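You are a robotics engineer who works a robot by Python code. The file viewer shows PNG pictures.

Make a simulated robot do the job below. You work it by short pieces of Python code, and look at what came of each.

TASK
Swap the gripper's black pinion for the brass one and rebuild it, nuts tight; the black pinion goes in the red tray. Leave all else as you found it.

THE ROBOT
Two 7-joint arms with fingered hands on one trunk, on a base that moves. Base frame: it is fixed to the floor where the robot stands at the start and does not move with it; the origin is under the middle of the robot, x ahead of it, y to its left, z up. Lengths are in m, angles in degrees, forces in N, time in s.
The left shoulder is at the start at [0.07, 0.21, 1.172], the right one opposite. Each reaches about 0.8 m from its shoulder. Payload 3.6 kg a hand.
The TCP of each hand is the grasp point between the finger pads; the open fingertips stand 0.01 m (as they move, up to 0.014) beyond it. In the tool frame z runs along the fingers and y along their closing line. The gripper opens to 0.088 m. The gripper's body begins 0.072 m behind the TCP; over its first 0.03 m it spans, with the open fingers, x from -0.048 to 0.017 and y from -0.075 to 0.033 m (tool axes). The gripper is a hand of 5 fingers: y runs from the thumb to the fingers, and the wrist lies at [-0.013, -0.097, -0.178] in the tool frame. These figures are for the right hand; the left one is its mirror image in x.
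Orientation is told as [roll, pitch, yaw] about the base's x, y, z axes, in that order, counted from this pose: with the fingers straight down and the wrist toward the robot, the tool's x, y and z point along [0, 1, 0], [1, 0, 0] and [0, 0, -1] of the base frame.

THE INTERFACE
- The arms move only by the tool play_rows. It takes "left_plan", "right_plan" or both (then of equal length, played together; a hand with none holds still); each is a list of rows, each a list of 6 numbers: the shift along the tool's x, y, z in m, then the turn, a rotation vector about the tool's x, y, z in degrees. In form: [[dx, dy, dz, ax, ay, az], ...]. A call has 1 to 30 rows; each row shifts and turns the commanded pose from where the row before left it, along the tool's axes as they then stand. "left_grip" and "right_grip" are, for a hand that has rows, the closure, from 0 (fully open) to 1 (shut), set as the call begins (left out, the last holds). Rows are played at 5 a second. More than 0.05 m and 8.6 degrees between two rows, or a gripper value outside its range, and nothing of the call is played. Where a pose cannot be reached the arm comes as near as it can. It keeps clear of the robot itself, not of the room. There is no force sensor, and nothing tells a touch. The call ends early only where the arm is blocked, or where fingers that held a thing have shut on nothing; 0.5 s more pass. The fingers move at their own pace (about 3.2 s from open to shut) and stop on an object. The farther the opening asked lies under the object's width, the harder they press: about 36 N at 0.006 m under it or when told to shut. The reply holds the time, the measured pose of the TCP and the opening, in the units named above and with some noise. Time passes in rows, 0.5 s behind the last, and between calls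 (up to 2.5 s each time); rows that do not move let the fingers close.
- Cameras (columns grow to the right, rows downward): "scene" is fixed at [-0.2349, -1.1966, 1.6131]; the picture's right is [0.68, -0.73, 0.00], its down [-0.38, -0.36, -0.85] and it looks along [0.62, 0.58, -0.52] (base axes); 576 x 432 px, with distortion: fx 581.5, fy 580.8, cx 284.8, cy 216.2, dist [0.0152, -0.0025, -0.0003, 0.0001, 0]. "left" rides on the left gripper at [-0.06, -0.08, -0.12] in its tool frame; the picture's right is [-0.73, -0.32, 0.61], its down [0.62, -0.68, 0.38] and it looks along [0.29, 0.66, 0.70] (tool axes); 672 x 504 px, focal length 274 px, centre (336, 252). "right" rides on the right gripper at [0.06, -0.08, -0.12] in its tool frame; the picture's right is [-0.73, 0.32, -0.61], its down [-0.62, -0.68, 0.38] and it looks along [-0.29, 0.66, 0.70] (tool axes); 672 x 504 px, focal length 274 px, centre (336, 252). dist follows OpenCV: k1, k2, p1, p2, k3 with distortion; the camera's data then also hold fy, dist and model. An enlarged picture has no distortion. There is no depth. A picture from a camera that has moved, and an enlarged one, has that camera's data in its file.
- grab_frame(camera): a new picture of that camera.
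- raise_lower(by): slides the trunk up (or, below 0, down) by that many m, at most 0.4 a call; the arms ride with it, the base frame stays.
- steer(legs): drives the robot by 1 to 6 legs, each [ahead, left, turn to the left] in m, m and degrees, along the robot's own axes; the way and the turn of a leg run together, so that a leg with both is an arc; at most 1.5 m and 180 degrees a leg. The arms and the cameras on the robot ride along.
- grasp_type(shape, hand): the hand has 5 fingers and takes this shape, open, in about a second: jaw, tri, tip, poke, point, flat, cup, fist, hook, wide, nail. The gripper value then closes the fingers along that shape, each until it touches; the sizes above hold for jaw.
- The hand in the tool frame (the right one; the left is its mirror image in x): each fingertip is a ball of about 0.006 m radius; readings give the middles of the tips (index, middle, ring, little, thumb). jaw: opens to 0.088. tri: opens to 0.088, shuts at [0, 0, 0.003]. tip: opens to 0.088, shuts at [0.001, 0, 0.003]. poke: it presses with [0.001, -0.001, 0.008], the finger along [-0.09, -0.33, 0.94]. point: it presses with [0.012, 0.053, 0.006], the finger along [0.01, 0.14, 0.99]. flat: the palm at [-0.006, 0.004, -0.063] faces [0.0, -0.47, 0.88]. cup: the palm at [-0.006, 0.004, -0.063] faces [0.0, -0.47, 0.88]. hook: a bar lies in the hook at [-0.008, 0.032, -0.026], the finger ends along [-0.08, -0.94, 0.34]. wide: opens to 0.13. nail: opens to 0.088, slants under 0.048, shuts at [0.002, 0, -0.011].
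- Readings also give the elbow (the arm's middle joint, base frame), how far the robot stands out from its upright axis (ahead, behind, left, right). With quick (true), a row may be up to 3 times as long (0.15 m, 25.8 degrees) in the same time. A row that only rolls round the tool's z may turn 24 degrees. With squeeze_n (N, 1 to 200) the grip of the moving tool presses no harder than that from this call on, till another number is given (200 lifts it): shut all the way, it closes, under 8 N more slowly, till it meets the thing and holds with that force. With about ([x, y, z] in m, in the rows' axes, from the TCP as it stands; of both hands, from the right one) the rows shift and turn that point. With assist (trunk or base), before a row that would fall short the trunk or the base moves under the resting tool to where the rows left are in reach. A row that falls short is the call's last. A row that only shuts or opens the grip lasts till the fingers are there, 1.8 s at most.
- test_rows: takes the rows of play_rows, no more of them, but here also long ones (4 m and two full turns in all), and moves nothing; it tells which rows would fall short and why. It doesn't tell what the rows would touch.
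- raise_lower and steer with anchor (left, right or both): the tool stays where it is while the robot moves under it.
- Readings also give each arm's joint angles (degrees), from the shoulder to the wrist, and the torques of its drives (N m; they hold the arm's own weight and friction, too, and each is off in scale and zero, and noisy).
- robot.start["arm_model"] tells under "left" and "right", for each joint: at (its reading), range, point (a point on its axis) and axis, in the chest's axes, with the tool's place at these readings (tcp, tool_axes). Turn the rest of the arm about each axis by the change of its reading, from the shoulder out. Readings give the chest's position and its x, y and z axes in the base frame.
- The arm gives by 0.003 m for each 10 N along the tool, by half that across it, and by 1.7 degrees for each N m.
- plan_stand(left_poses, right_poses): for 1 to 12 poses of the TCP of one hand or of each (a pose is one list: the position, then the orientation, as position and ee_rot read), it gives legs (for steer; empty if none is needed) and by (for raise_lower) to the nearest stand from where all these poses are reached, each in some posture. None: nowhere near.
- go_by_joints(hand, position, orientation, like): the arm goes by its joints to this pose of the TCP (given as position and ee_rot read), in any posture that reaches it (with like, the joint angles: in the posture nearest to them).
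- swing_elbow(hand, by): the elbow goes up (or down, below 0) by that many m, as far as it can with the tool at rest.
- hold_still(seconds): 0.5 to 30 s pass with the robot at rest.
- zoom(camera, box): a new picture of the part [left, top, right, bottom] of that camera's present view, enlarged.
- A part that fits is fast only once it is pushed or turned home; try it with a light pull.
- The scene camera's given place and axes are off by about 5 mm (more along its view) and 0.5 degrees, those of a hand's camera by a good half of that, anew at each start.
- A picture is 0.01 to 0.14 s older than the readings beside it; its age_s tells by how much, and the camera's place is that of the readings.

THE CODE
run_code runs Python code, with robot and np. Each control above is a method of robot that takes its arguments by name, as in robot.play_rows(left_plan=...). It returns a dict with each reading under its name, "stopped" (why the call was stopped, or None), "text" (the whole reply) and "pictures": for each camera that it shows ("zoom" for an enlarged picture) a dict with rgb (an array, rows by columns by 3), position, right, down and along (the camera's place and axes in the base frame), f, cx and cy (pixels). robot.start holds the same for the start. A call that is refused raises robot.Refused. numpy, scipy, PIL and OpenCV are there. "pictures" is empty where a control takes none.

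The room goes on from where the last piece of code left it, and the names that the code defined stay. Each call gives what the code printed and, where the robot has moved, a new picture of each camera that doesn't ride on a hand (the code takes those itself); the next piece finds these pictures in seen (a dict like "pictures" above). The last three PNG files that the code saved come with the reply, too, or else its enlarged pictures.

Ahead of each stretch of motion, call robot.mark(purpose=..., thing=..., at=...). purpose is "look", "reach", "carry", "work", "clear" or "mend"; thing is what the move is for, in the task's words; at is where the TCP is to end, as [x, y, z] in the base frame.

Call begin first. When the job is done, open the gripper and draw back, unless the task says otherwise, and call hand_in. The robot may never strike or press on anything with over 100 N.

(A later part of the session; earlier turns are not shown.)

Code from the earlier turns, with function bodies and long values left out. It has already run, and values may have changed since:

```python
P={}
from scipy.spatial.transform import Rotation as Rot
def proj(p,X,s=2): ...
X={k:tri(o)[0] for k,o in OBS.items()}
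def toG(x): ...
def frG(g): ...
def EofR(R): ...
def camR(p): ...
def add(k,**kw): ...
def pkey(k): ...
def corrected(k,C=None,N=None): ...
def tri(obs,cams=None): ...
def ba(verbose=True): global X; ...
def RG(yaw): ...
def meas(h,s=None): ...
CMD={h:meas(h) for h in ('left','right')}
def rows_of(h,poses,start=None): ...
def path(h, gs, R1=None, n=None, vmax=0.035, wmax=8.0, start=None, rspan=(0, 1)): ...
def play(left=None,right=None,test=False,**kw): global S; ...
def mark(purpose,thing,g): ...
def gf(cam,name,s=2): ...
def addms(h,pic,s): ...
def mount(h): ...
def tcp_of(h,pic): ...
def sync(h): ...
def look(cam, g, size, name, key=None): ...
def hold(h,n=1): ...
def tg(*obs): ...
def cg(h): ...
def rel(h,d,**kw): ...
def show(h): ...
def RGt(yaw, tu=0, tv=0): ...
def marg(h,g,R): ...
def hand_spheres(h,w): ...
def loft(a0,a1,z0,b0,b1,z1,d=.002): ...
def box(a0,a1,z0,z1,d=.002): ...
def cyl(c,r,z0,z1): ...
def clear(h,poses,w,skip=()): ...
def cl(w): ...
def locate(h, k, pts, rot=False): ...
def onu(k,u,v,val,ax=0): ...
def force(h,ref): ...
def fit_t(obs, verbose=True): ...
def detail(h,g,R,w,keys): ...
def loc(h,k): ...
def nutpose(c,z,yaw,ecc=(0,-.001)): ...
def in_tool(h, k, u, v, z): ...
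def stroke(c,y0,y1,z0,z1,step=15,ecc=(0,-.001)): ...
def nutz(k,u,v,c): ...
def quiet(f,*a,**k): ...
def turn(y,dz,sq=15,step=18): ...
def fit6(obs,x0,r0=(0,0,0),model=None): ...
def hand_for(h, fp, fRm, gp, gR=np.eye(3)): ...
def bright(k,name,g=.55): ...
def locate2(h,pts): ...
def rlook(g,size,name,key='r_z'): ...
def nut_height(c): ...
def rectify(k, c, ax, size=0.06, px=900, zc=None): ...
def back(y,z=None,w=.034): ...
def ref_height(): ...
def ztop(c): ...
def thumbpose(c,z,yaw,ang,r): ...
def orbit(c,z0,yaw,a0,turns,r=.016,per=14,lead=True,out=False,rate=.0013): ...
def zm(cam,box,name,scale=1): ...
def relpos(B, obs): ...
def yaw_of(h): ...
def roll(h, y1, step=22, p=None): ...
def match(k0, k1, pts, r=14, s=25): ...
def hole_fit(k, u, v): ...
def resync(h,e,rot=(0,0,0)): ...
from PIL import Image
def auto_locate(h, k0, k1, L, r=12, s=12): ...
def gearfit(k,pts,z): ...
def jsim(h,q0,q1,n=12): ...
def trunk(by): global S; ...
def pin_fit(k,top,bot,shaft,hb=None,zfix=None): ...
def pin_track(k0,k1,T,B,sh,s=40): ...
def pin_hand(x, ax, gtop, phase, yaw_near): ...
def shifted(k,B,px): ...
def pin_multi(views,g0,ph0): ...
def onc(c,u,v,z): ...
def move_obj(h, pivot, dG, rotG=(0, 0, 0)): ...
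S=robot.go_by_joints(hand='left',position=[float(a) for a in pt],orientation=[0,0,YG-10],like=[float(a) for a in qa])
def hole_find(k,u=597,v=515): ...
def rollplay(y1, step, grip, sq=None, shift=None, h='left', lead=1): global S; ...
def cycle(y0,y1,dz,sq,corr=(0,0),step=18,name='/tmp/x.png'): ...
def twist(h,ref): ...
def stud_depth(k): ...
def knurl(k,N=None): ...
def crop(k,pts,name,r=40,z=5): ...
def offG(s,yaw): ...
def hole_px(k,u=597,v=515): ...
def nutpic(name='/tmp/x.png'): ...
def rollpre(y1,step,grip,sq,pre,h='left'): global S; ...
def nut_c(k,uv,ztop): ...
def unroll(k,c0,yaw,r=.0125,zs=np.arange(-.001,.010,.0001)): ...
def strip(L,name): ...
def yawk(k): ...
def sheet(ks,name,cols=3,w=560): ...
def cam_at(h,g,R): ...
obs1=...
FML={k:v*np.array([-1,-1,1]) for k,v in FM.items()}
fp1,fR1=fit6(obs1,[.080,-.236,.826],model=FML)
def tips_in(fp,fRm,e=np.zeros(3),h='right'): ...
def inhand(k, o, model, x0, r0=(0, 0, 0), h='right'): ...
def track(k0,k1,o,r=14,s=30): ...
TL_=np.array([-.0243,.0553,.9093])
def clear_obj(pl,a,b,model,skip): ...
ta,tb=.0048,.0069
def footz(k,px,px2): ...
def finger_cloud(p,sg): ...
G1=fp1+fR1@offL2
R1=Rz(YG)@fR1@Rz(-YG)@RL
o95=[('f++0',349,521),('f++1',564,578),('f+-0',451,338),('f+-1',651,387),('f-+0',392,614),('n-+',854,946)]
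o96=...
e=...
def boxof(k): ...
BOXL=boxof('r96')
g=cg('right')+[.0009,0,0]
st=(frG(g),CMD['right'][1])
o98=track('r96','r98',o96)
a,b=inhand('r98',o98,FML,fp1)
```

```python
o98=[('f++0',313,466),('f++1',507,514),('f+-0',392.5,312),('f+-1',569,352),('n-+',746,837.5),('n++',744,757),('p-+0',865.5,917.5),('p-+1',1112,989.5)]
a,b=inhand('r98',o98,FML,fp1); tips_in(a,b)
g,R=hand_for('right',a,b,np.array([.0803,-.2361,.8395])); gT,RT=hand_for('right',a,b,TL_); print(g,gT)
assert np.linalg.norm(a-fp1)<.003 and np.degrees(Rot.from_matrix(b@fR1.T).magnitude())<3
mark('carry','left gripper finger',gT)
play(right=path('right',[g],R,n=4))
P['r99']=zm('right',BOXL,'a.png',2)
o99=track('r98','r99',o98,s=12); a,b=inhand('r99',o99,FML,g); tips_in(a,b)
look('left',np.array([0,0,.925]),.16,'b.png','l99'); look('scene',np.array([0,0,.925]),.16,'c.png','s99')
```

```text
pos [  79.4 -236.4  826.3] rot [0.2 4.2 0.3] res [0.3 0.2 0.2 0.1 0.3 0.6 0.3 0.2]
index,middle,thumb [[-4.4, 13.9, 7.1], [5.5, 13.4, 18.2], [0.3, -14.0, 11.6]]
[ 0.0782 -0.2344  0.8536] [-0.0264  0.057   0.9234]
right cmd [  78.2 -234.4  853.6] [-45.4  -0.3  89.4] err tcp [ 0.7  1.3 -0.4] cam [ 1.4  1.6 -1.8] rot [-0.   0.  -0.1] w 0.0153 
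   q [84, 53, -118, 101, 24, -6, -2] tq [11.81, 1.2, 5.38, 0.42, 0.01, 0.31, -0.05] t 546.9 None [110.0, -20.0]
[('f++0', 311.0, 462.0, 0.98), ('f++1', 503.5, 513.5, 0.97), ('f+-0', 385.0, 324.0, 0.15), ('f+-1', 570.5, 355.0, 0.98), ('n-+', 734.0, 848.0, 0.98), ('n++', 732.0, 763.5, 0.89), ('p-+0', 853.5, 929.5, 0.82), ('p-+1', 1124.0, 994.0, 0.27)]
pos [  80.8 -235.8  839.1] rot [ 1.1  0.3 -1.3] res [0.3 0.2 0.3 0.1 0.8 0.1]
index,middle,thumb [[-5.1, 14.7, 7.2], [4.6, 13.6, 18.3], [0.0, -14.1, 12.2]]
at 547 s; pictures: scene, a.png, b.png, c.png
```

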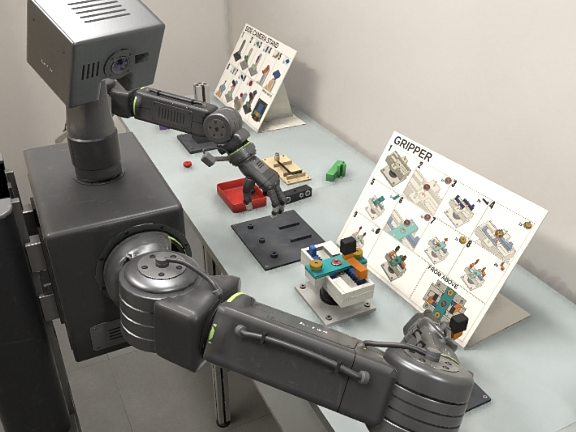

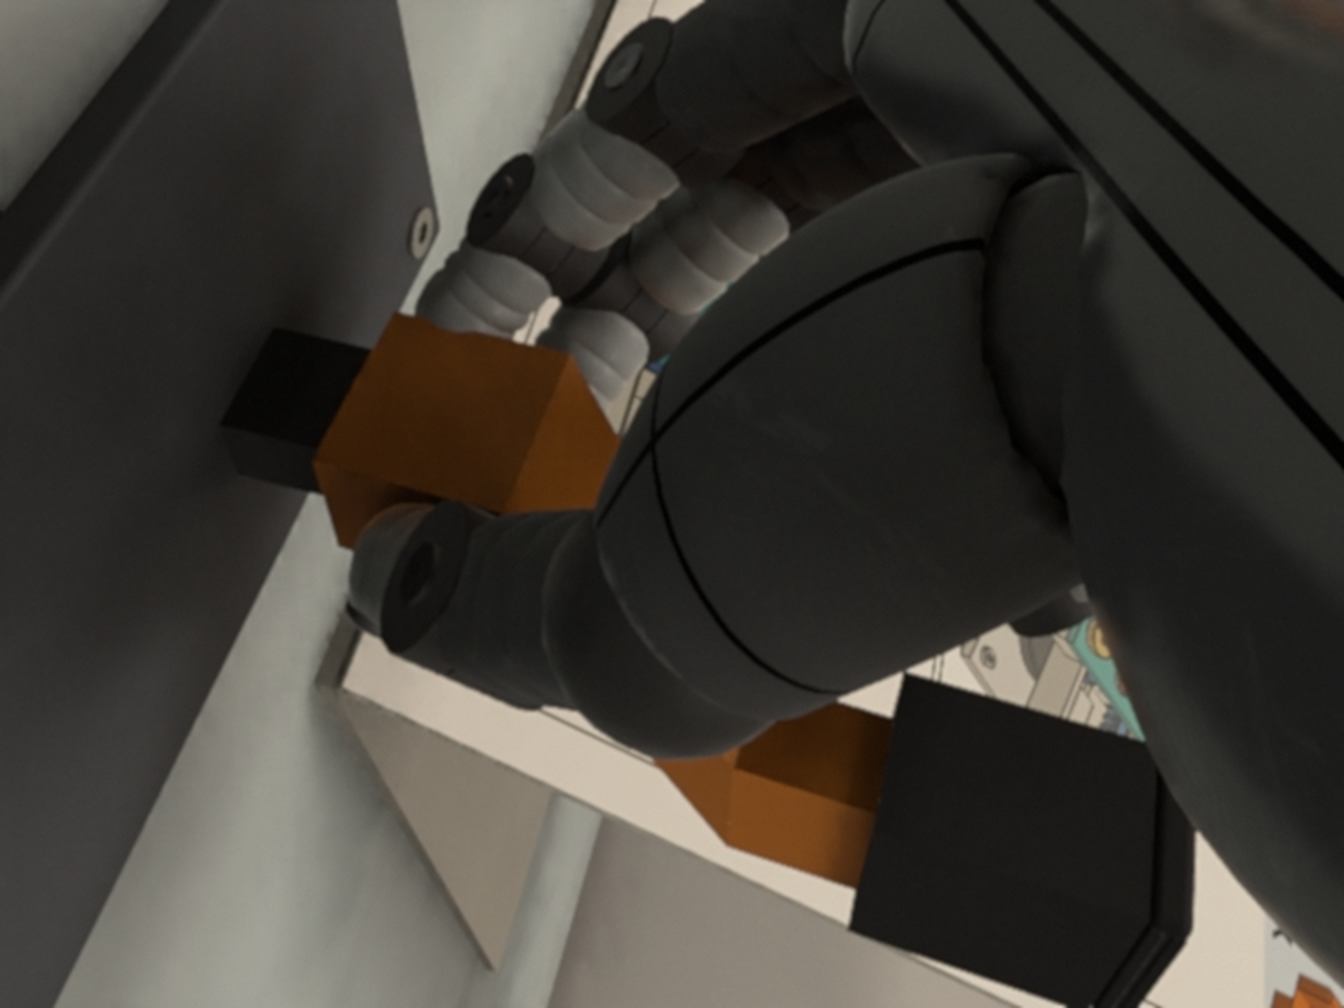

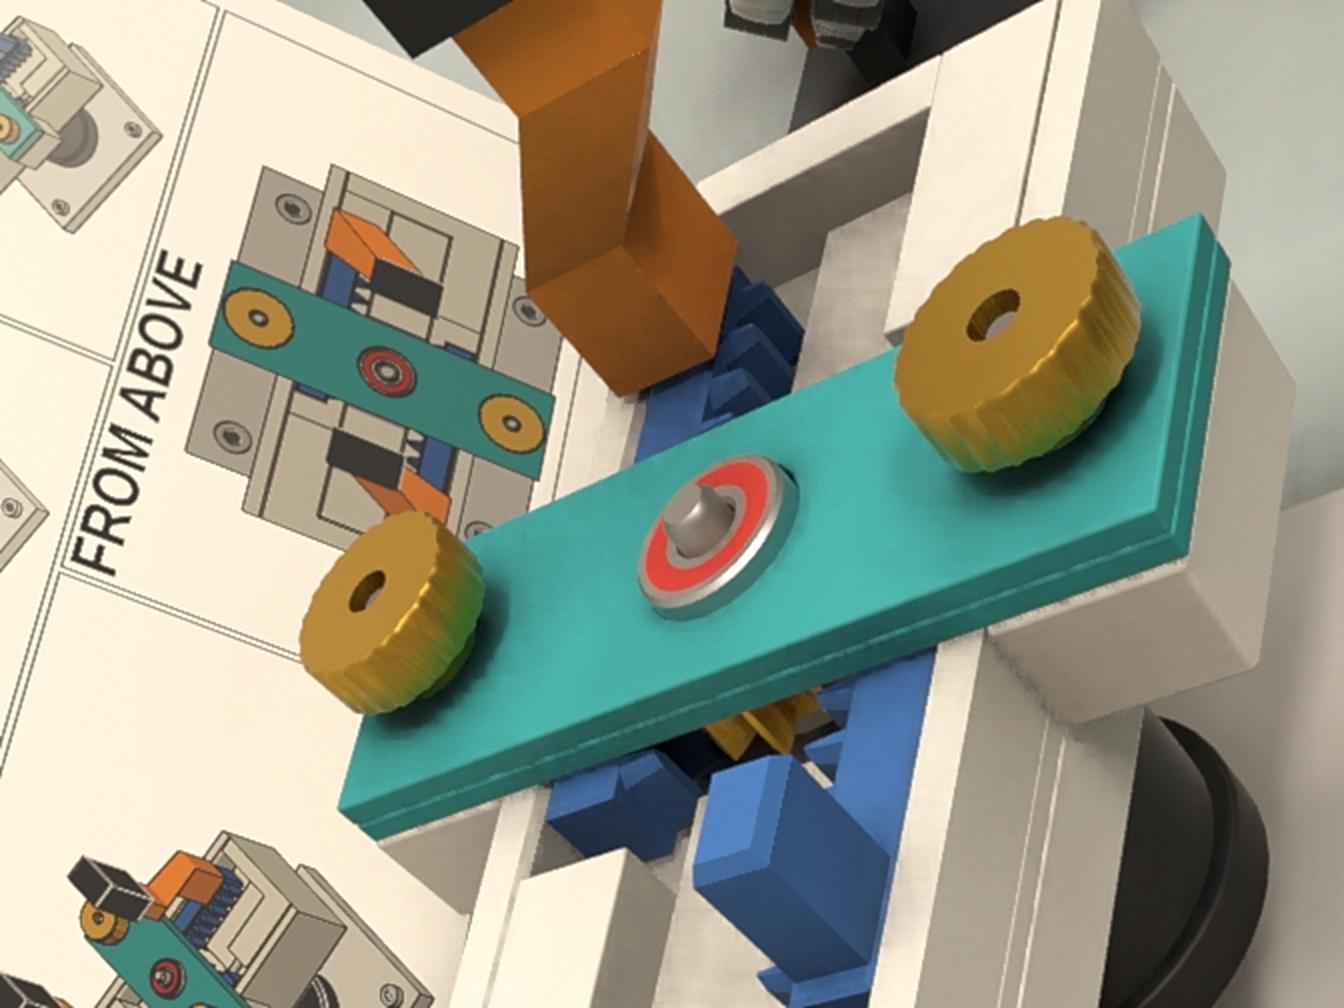

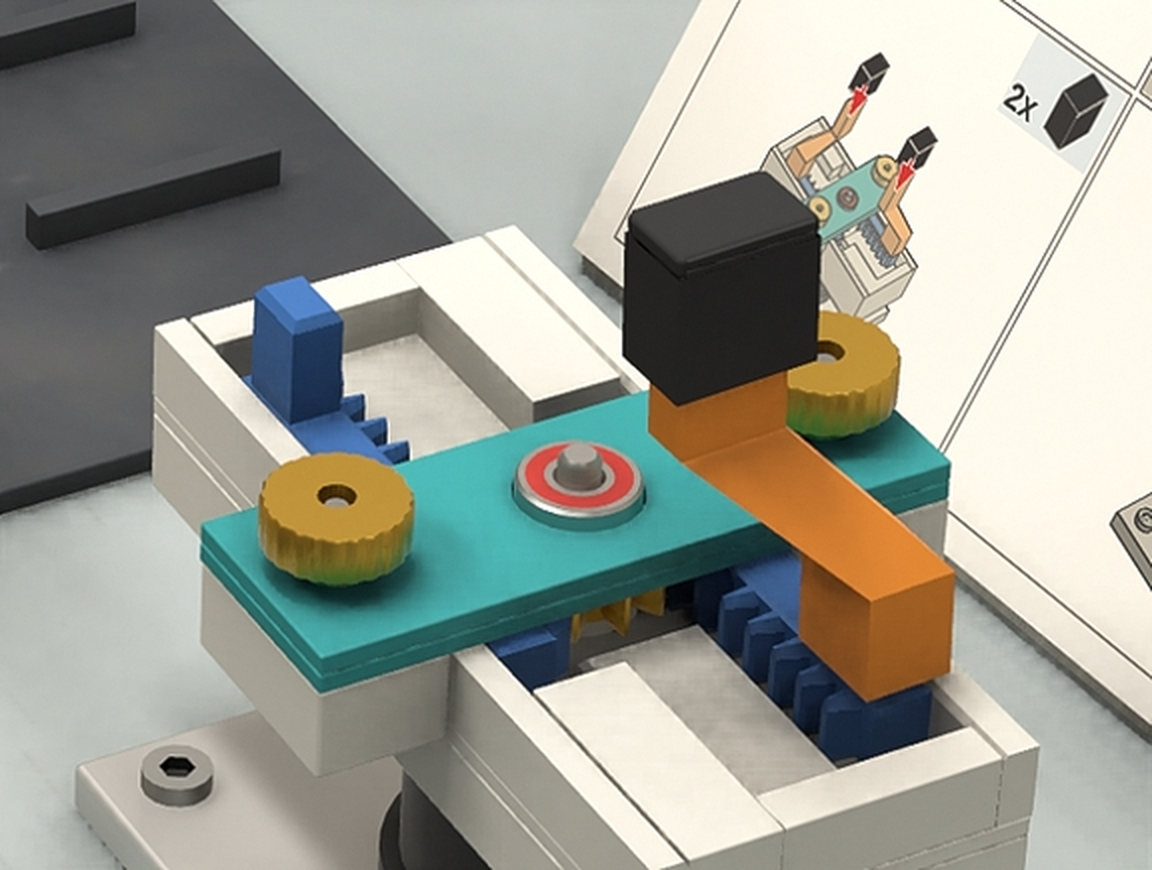

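```python
locate('left','l99',[(X['nutN'],993.5,315),(X['nutF'],366.5,591),(X['shaft'],685,501)])
tL=fit_t([('s99',290,423,(-ta,-tb,0)),('s99',342,407,(ta,-tb,0)),('s99',251,379,(-ta,tb,0)),('l99',870,963,(-ta,tb,0)),('l99',794,986,(ta,tb,0)),('l99',889,857,(-ta,-tb,0))])
TL_=np.array([-.0242,tL[1],.9093])
resync('right',[.0007,.0008,-.0007]); a=a+[.0007,.0008,-.0007]
b0=Rot.from_rotvec(np.radians([.9,.2,-1])).as_matrix()
gH,RH=hand_for('right',a,b0,TL_+[0,0,.027]); c=cg('right')
cp=[c+[0,0,.03],[.0,-.21,.955],[-.095,-.09,.985],[-.06,.05,.982],gH+[0,0,.014],gH]
pl=path('right',cp,RH,vmax=.026)
clear('right',pl,.016,skip=('fL',)); print(len(pl),np.round([toG(p)*1000 for p,R in pl]))
clear_obj(pl,a,b,{**FML,'m':(FML['f-+1']+FML['n-+'])/2},('fL',))
sl,_=hand_spheres('left',.05); cl_=sl[:,:3]@CMD['left'][1].T+CMD['left'][0]; sr,_=hand_spheres('right',.04)
print([round(float((np.linalg.norm((sr[:,:3]@R.T+p)[:,None]-cl_,axis=2)-sr[:,3:]-sl[:,3]).min())*1000) for p,R in pl[-8:]])
r=play(right=pl+[(frG(gH-[0,0,.035]),RH)],test=True); assert 'every row is in reach' in r['text']
```

```text
seen err [-0.1 -0.2 -1.7] res [0.28 0.35 0.58]
[-24.1  54.4 908.7] [0.14 0.72 0.45 0.48 0.39 0.32]
22:table/index0 41:table/index0 61:table/index0 78:table/index0 93:table/index0 91:house/index1 84:house/index1 75:house/index0 68:house/index0 64:house/index0 61:fR/middle0 56:fR/middle0 55:fR/middle0 46:nutN/index0 41:nutN/index0 42:nutN/index0 41:nutN/thumb0 34:tenons/index0 18:tenons/index0 10:tenons/index0
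20 [[  78. -233.  863.]
 [  71. -231.  881.]
 [  57. -227.  901.]
 [  40. -222.  919.]
 [  21. -214.  934.]
 [   3. -202.  947.]
 [ -14. -187.  956.]
 [ -31. -170.  964.]
 [ -46. -151.  970.]
 [ -61. -131.  974.]
 [ -72. -109.  978.]
 [ -79.  -86.  981.]
 [ -82.  -61.  983.]
 [ -81.  -36.  984.]
 [ -75.  -12.  983.]
 [ -68.   12.  982.]
 [ -59.   36.  980.]
 [ -44.   53.  973.]
 [ -29.   56.  960.]
 [ -27.   56.  951.]]
22:table 40:table 60:table 78:table 93:table 105:table 98:house 86:house 73:house 64:house 62:house 55:fR 41:fR 35:fR 31:fR 37:fR 36:nutN 29:tenons 16:tenons 7:tenons
[154, 129, 104, 79, 55, 37, 39, 40]
21 every row is in reach
right fingertips at the last pose, as now bent (base frame): [[0.54, -0.542, 0.908], [0.55, -0.546, 0.919], [0.514, -0.549, 0.969], [0.517, -0.55, 0.98], [0.535, -0.57, 0.914]]
at 547 s; pictures: scene
```

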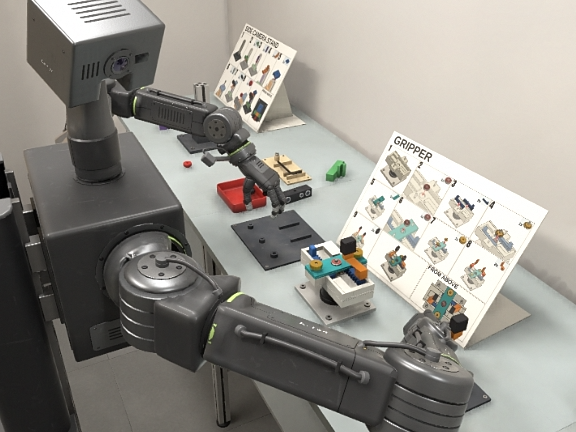

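```python
pl=path('right',cp,RH,n=22)
play(right=pl); tqR=np.array(S['right_joint torques'])
P['r100']=zm('right',BOXL,'a.png',2); P['r101']=gf('right','b.png',2); look('left',TL_+[.005,0,.035],.09,'c.png','l100'); look('scene',TL_+[.01,0,.05],.13,'/tmp/c.png','s100')
for n in ['nutN','shaft','h_nl','h_fl','b_nl','b_nr','cov_nl','cov_nr','mat_nr']: print(n,np.round(proj(corrected('r101',N={}),X[n]),1))
```

```text
right cmd [-26.8  56.  950.7] [-45.6   0.6  90.4] err tcp [-0.9 -1.3 -0.1] cam [-0.8 -1.3 -1.4] rot [-0.1 -0.3  0. ] w 0.0143 
   q [90, 14, -106, 115, 24, -54, 23] tq [13.26, -0.08, 5.51, 0.04, -0.4, 0.07, -0.03] t 552.2 None [90.0, -110.0]
nutN [459.4 756. ]
shaft [499.7 820.3]
h_nl [570.6 490.3]
h_fl [605.6 619.7]
b_nl [309.5 486.2]
b_nr [-168.8  891.6]
cov_nl [438.8 611.3]
cov_nr [275.8 821.2]
mat_nr [453.8 243.2]
at 552 s; pictures: scene, a.png, b.png, c.png
```

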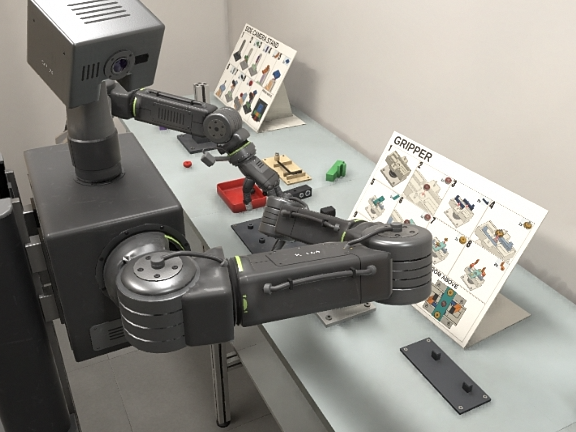

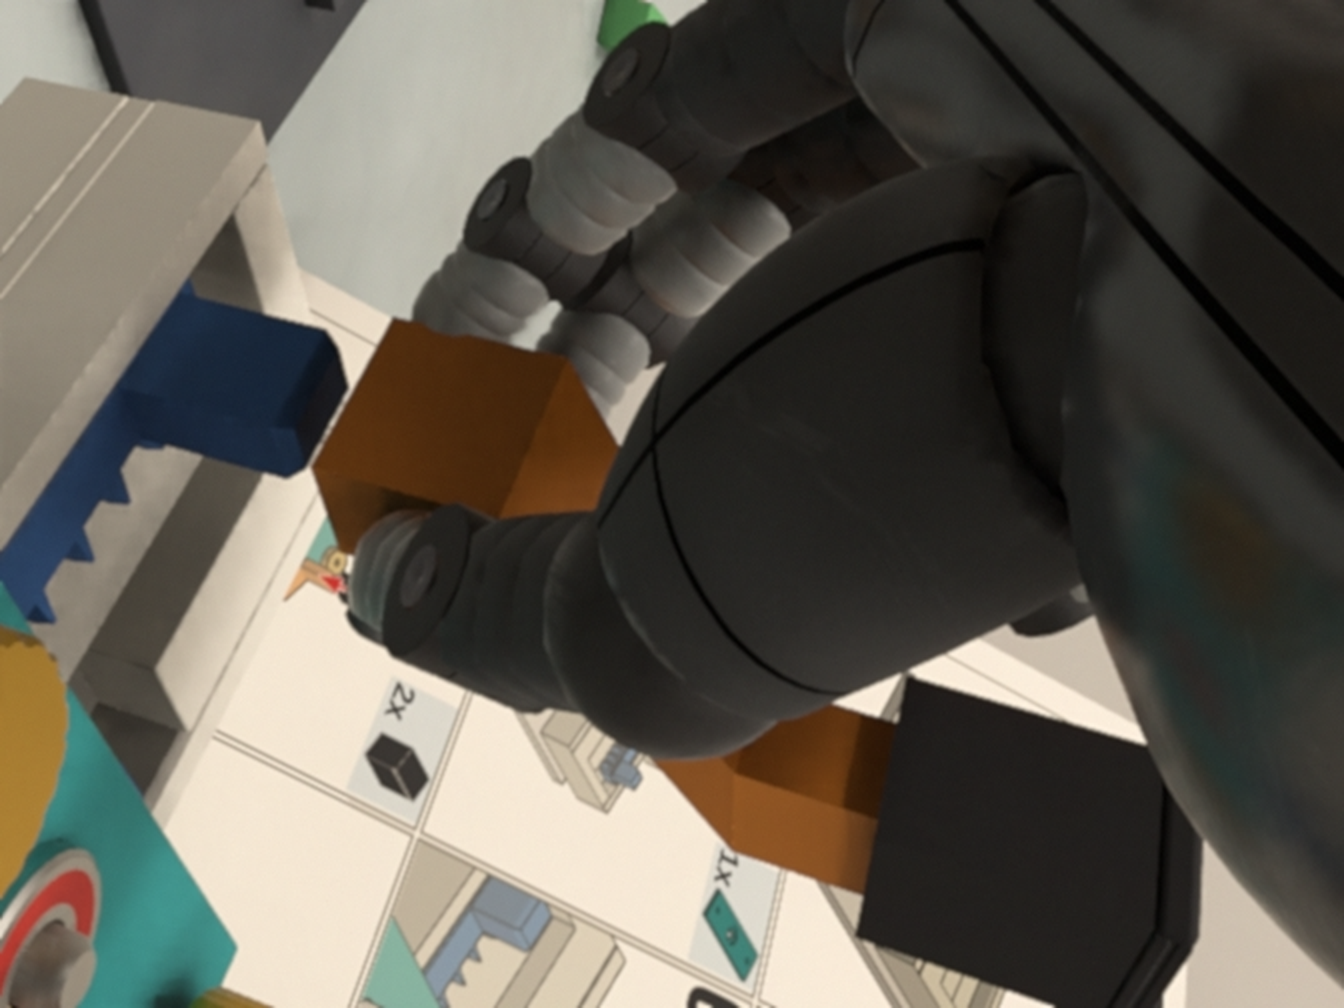

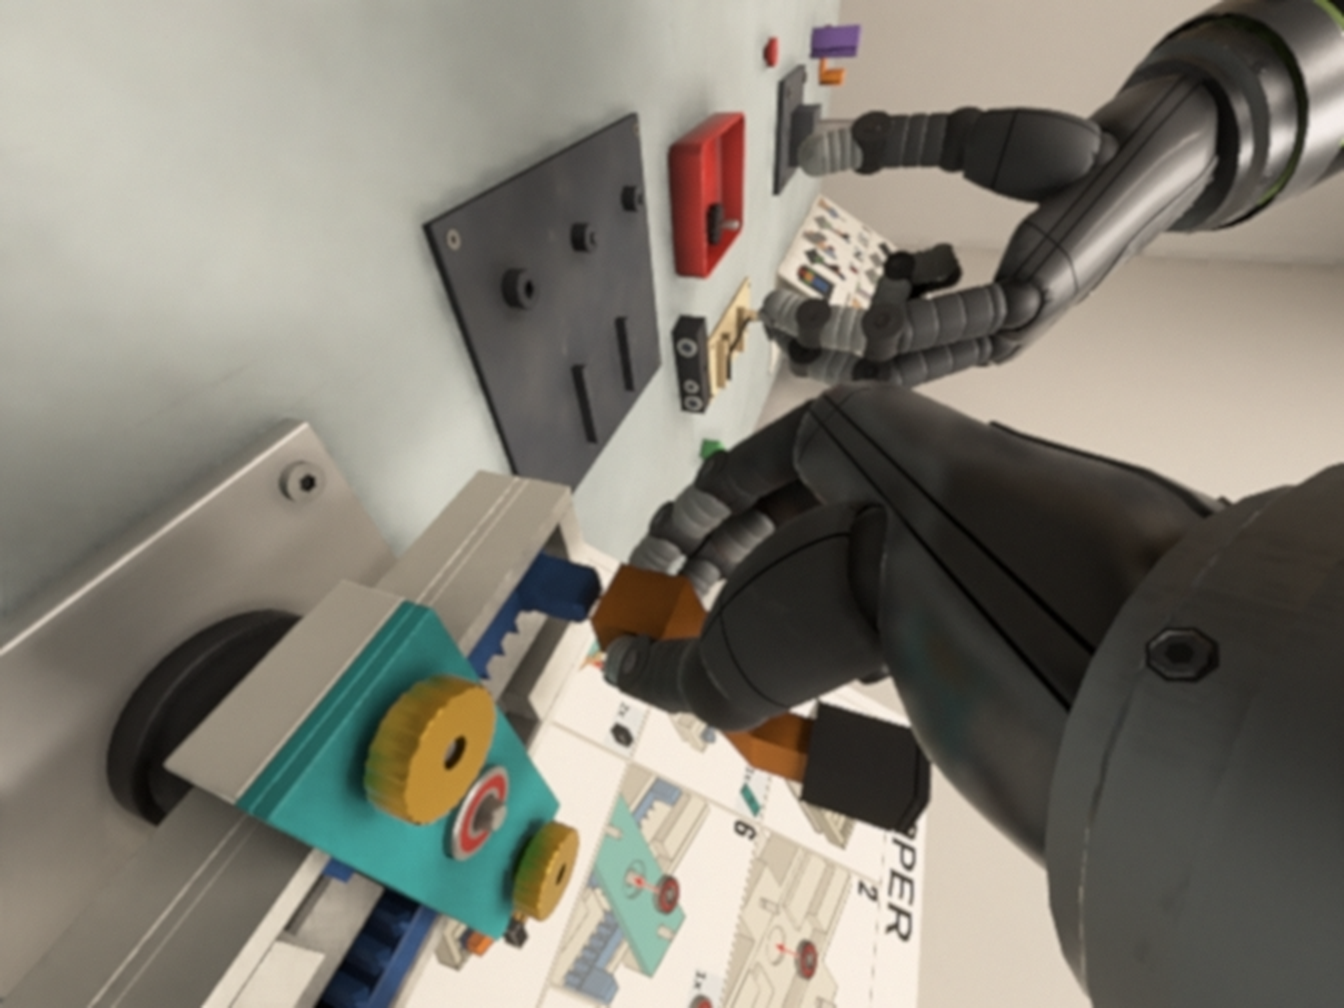

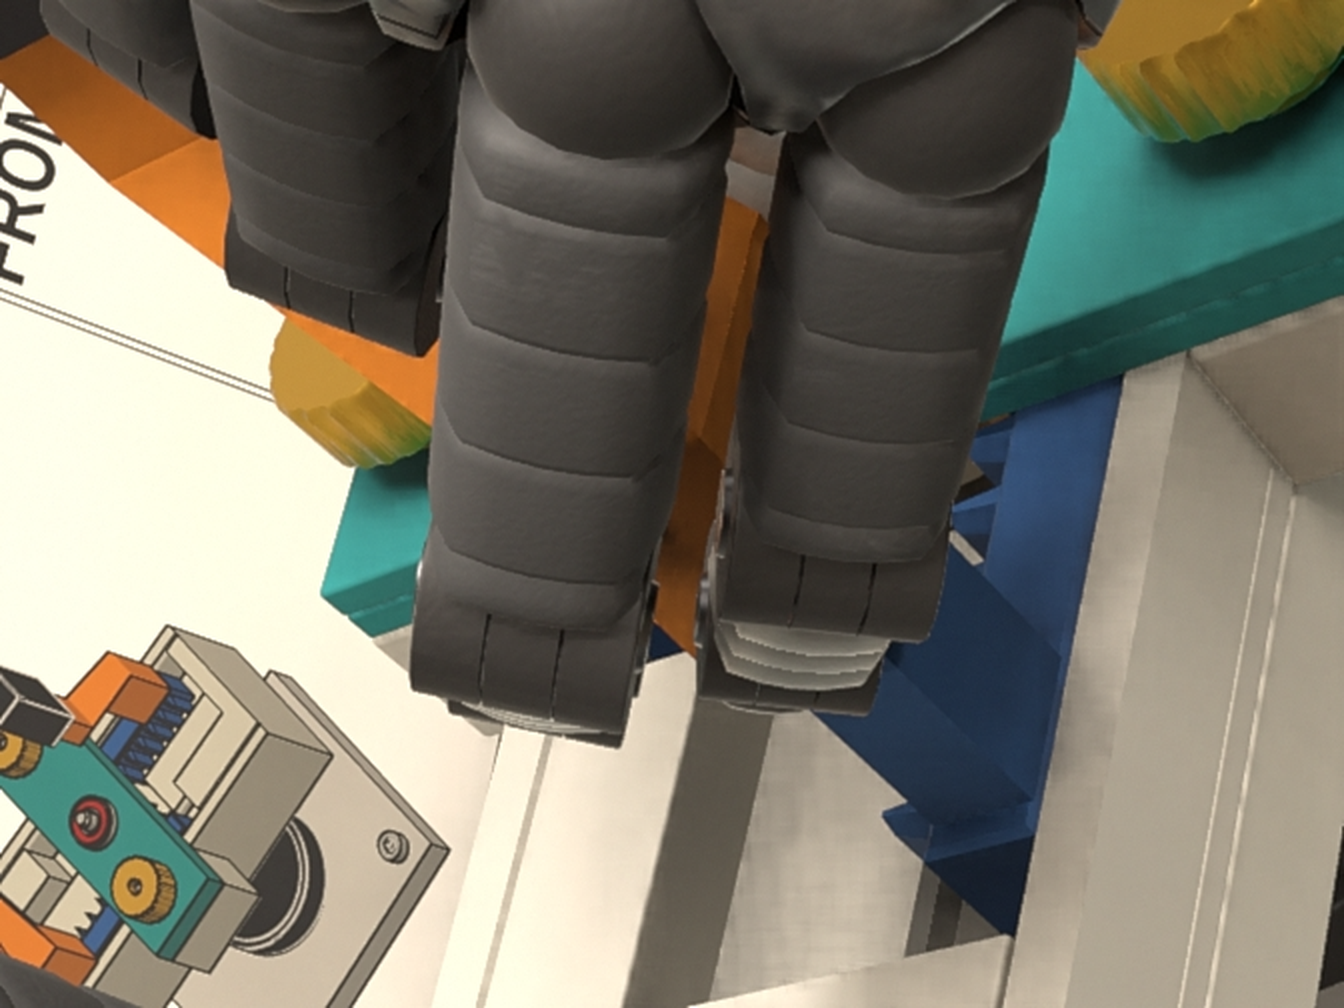

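```python
LR101=[('nutN',455,750),('shaft',498,817),('h_nl',570,487),('b_nl',307.5,483),('mat_nr',453.5,240),('nutF',563,873)]
e=locate2('right',[('r101',X[n],u,v) for n,u,v in LR101]+[('r100',X['h_nl'],261,122),('r100',X['shaft'],80,979)])
TBL=np.array([-.0242,.0544,.9087])
for off,px in [((-ta,-tb,0),(128,392)),((-ta,tb,0),(197,299)),((-ta,-tb,.0187),(272,428)),((ta,-tb,.0187),(287,477)),((-ta,tb,.0187),(326,331))]: print(px,np.round(proj(corrected('r100'),frG(TBL+off)),1))
o100=[('f++0',311,468),('f+-0',392,318),('f+-1',566,356),('n-+',735,848),('n++',734,770),('p-+0',858,933),('p+-0',909,677),('f-+0',338,550)]
fa,fb=fit6([('r100',*x) for x in o100],gH,model=FML); a,b=inhand('r100',o100,FML,gH); tips_in(a,b)
locate('left','l100',[(frG(TBL+[-ta,tb,0]),1031,798),(frG(TBL+[ta,tb,0]),932,826),(frG(TBL+[-ta,-tb,0]),1060,655)])
fit6([('r100',*x) for x in o100]+[('l100','f+-1',692,432),('l100','f++1',766,217),('l100','n--',113,182)],gH,model=FML)
Image.fromarray(np.clip(P['r100']['rgb'][110:310,30:330].astype(float)*2.2,0,255).astype(np.uint8)).resize((1500,1000),Image.BICUBIC).save('a.png')
```

```text
seen err [ 0.2 -1.8 -1.1] res [0.57 0.17 0.07 0.25 0.18 0.39 0.06 0.36]
(128, 392) [123.5 381.4]
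(197, 299) [184.8 290.1]
(272, 428) [273.9 421.4]
(287, 477) [290.6 472.2]
(326, 331) [328.8 324.8]
pos [-23.8  52.2 935.2] rot [ 0.4 -0.9  0.3] res [0.2 0.1 0.2 0.2 0.5 0.2 0.2 0.1]
pos [-24.1  54.  936.3] rot [ 0.4 -0.7  0.3] res [0.2 0.1 0.2 0.2 0.5 0.2 0.2 0.1]
index,middle,thumb [[-5.3, 14.5, 6.8], [4.9, 14.0, 18.2], [-0.4, -15.0, 12.0]]
seen err [-0.2  0.8 -1.5] res [0.1  0.33 0.27]
pos [-24.3  51.9 935.2] rot [ 0.3 -0.8 -0. ] res [0.4 0.3 0.1 0.3 0.5 0.  0.1 0.1 0.9 0.5 0.6]
at 552 s; pictures: a.png
```

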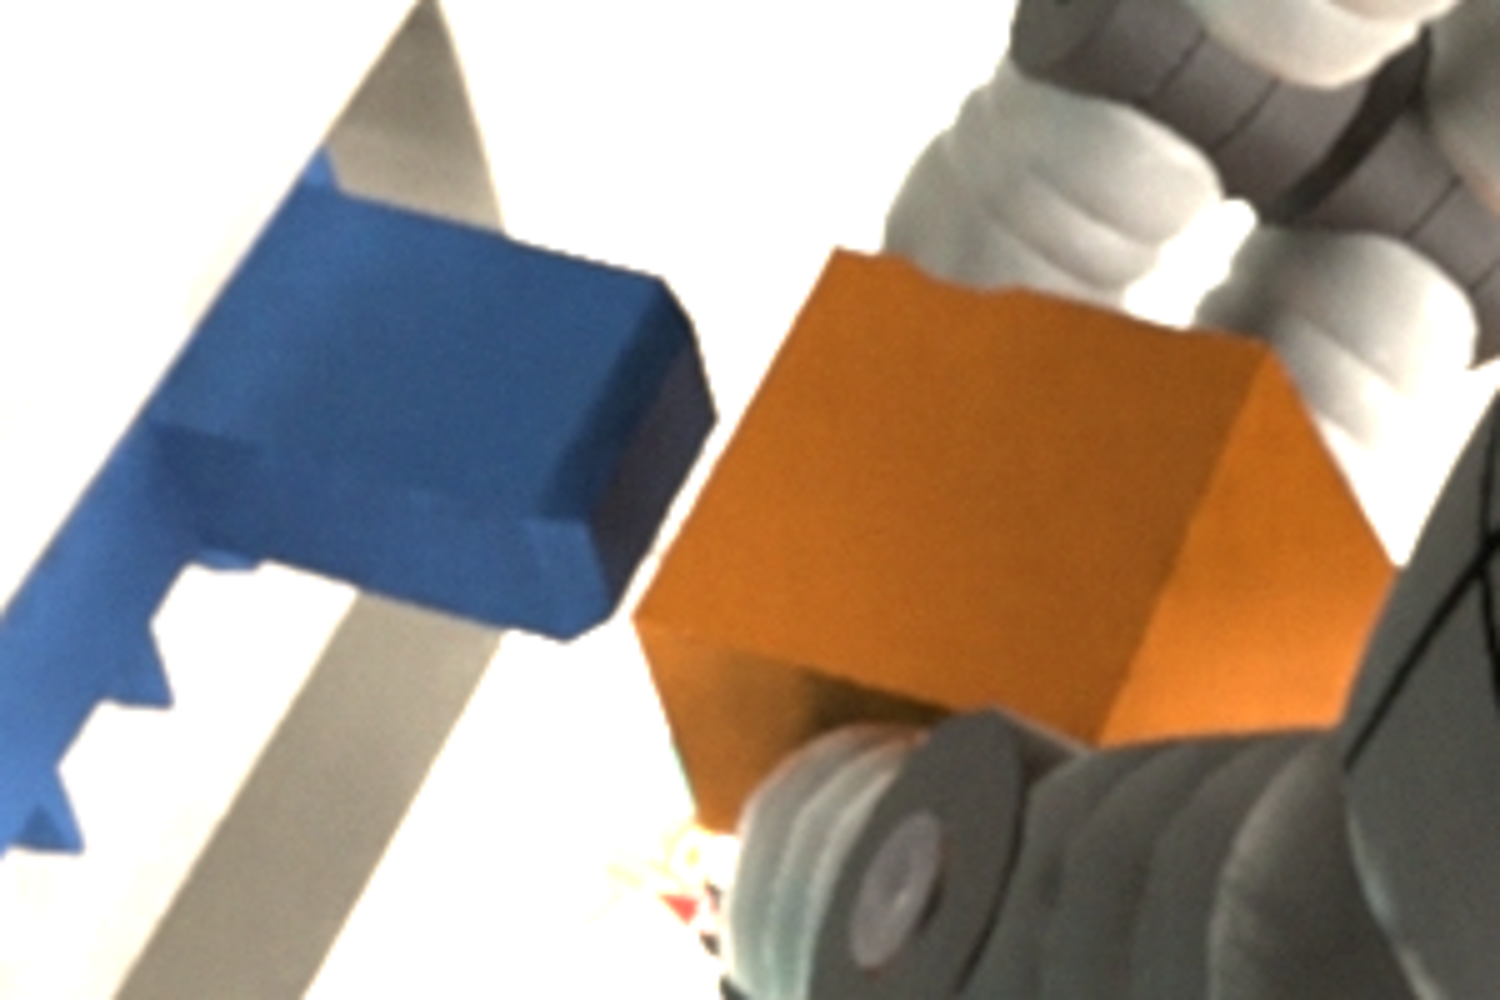

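```python
resync('right',e)
fa=np.array([-.0241,.0521,.9352]); fb=Rot.from_rotvec(np.radians([.3,-.8,.1])).as_matrix(); TL_=np.array([-.024,.0538,.9093])
g1,R1=hand_for('right',fa,fb,np.array([*TL_[:2],.9325])); gHome,_=hand_for('right',fa,fb,TL_); print(g1,gHome)
pl=[(frG(g1-[0,0,d]),R1) for d in (0,.002,.0045,.0075,.0105,.0125)]
play(right=pl); force('right',tqR)
P['r102']=zm('right',BOXL,'a.png',2); P['r103']=gf('right','/tmp/y.jpg'); e=auto_locate('right','r101','r103',LR101)
o102=track('r100','r102',o100,r=10,s=25); a,b=inhand('r102',o102,FML,gH); tips_in(a,b)
```

```text
[-0.0263  0.056   0.9469] [-0.0263  0.056   0.9237]
right cmd [-26.3  56.  934.4] [-44.8   0.9  90.3] err tcp [-1.1  1.1  1.4] cam [-0.7 -0.3  0.8] rot [-0.2 -0.1  0.1] w 0.0142 
   q [88, 13, -107, 114, 24, -53, 23] tq [12.48, -0.45, 5.4, 0.02, -0.44, 0.1, 0.02] t 553.7 None [90.0, -110.0]
hand pushes with [ 0.5  0.8 -0.9] N
[('nutN', 508.0, 780.0), ('shaft', 541.5, 841.5), ('b_nl', 340.0, 496.0), ('mat_nr', 482.0, 246.5), ('nutF', 602.0, 896.0)]
seen err [-0.2 -0.2  1.7] res [0.38 0.06 0.34 0.3  0.35]
[('f++0', 286.0, 492.5, 0.78), ('f+-0', 391.5, 318.5, 0.98), ('f+-1', 566.5, 356.0, 0.99), ('n-+', 736.0, 848.0, 0.97), ('n++', 734.5, 769.5, 0.99), ('p-+0', 860.5, 932.0, 0.94), ('p+-0', 911.0, 677.0, 0.9), ('f-+0', 331.5, 537.5, 0.8)]
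pos [-23.2  54.4 919.9] rot [ 0.7 -0.7  0.2] res [0.2 0.2 0.2 0.4 0.1 0.4]
index,middle,thumb [[-5.7, 14.1, 6.8], [4.6, 13.7, 18.1], [-0.7, -15.4, 12.3]]
at 554 s; pictures: scene, a.png
```

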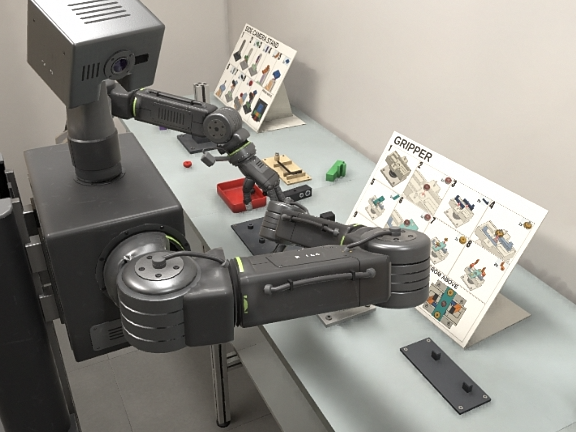

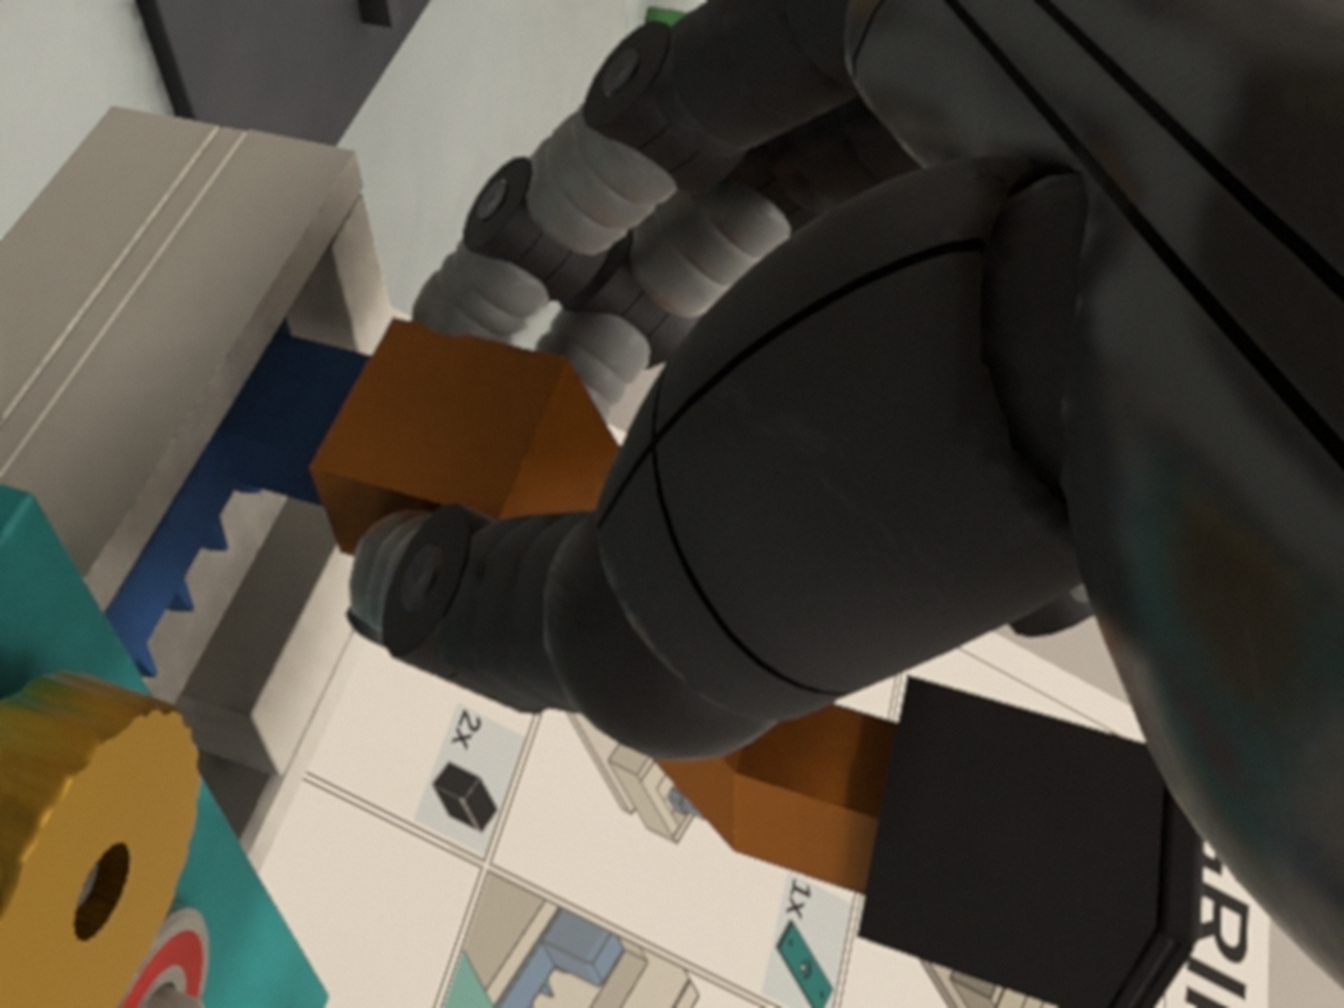

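```python
resync('right',[-.0003,0,.0015]); c=cg('right'); tqR=np.array(S['right_joint torques'])
mark('work','left gripper finger',gHome)
play(right=path('right',[[c[0],c[1],.9237]],n=5),right_grip=1.0,squeeze_n=16); force('right',tqR)
P['r104']=zm('right',BOXL,'a.png',2); P['r105']=gf('right','/tmp/y.jpg'); e=auto_locate('right','r101','r105',LR101)
o104=track('r102','r104',[o for o in o102 if o[0]!='f-+0'],r=10,s=25); a,b=inhand('r104',o104,FML,gH); print(a+e)
F=force('right',tqR); assert abs(F[2])<8 and abs(a[2]+e[2]-.9095)<.003
c=cg('right'); tqR=np.array(S['right_joint torques'])
play(right=path('right',[c-[0,0,.008]],n=5),right_grip=1.0,squeeze_n=200); force('right',tqR)
P['r106']=zm('right',BOXL,'b.png',2); P['r107']=gf('right','/tmp/y.jpg'); e=auto_locate('right','r101','r107',LR101); print(S['right_fingertips'])
look('left',TL_+[.005,0,.025],.09,'c.png','l106')
```

```text
right cmd [-26.6  56.  923.7] [-44.8   0.9  90.3] err tcp [0.8 0.1 0.3] cam [0.2 0.3 0.2] rot [-0.2 -0.1  0.1] w 0.0153 
   q [86, 13, -108, 113, 22, -53, 23] tq [12.27, -0.82, 5.29, 0.28, -0.38, 0.04, 0.02] t 555.0 None [90.0, -110.0]
hand pushes with [-0.7 -0.8  0.3] N
[('nutN', 563.0, 801.5), ('shaft', 583.5, 859.0), ('b_nl', 369.5, 501.5), ('mat_nr', 507.0, 246.5)]
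seen err [ 0.5 -0.2  0.7] res [0.46 0.07 0.08 0.4 ]
[('f+-0', 374.0, 339.5, 0.89), ('f+-1', 565.0, 355.0, 0.91), ('n-+', 740.0, 836.0, 0.96), ('n++', 744.0, 767.0, 0.98), ('p-+0', 868.0, 919.0, 0.95), ('p+-0', 919.0, 673.5, 0.79)]
pos [-23.7  52.3 908.9] rot [-2.8  0.2  1. ] res [1.3 1.2 0.6 0.2 0.4]
[-0.0232  0.0521  0.9096]
hand pushes with [-0.7 -0.8  0.3] N
right cmd [-26.6  56.  915.7] [-44.8   0.9  90.3] err tcp [ 1.7 -0.3  6. ] cam [-0.   0.1  6.2] rot [ 0.2 -0.7 -0.1] w 0.0096 
   q [86, 13, -108, 113, 20, -53, 25] tq [4.18, -0.76, -1.31, 1.83, 2.12, 0.44, 0.3] t 556.2 None [90.0, -110.0]
hand pushes with [ -4.6  -1.  -15.3] N
[('nutN', 577.5, 808.5), ('b_nl', 373.5, 504.0), ('mat_nr', 510.0, 245.5)]
seen err [-0.1 -0.2  6.6] res [0.39 0.19 0.44]
[[0.0074, 0.012, 0.0023], [-0.0064, 0.0112, 0.0028], [-0.0208, -0.0039, -0.0553], [-0.0311, -0.0041, -0.0592], [-0.0024, -0.0149, 0.0022]]
at 556 s; pictures: scene, a.png, b.png, c.png
```

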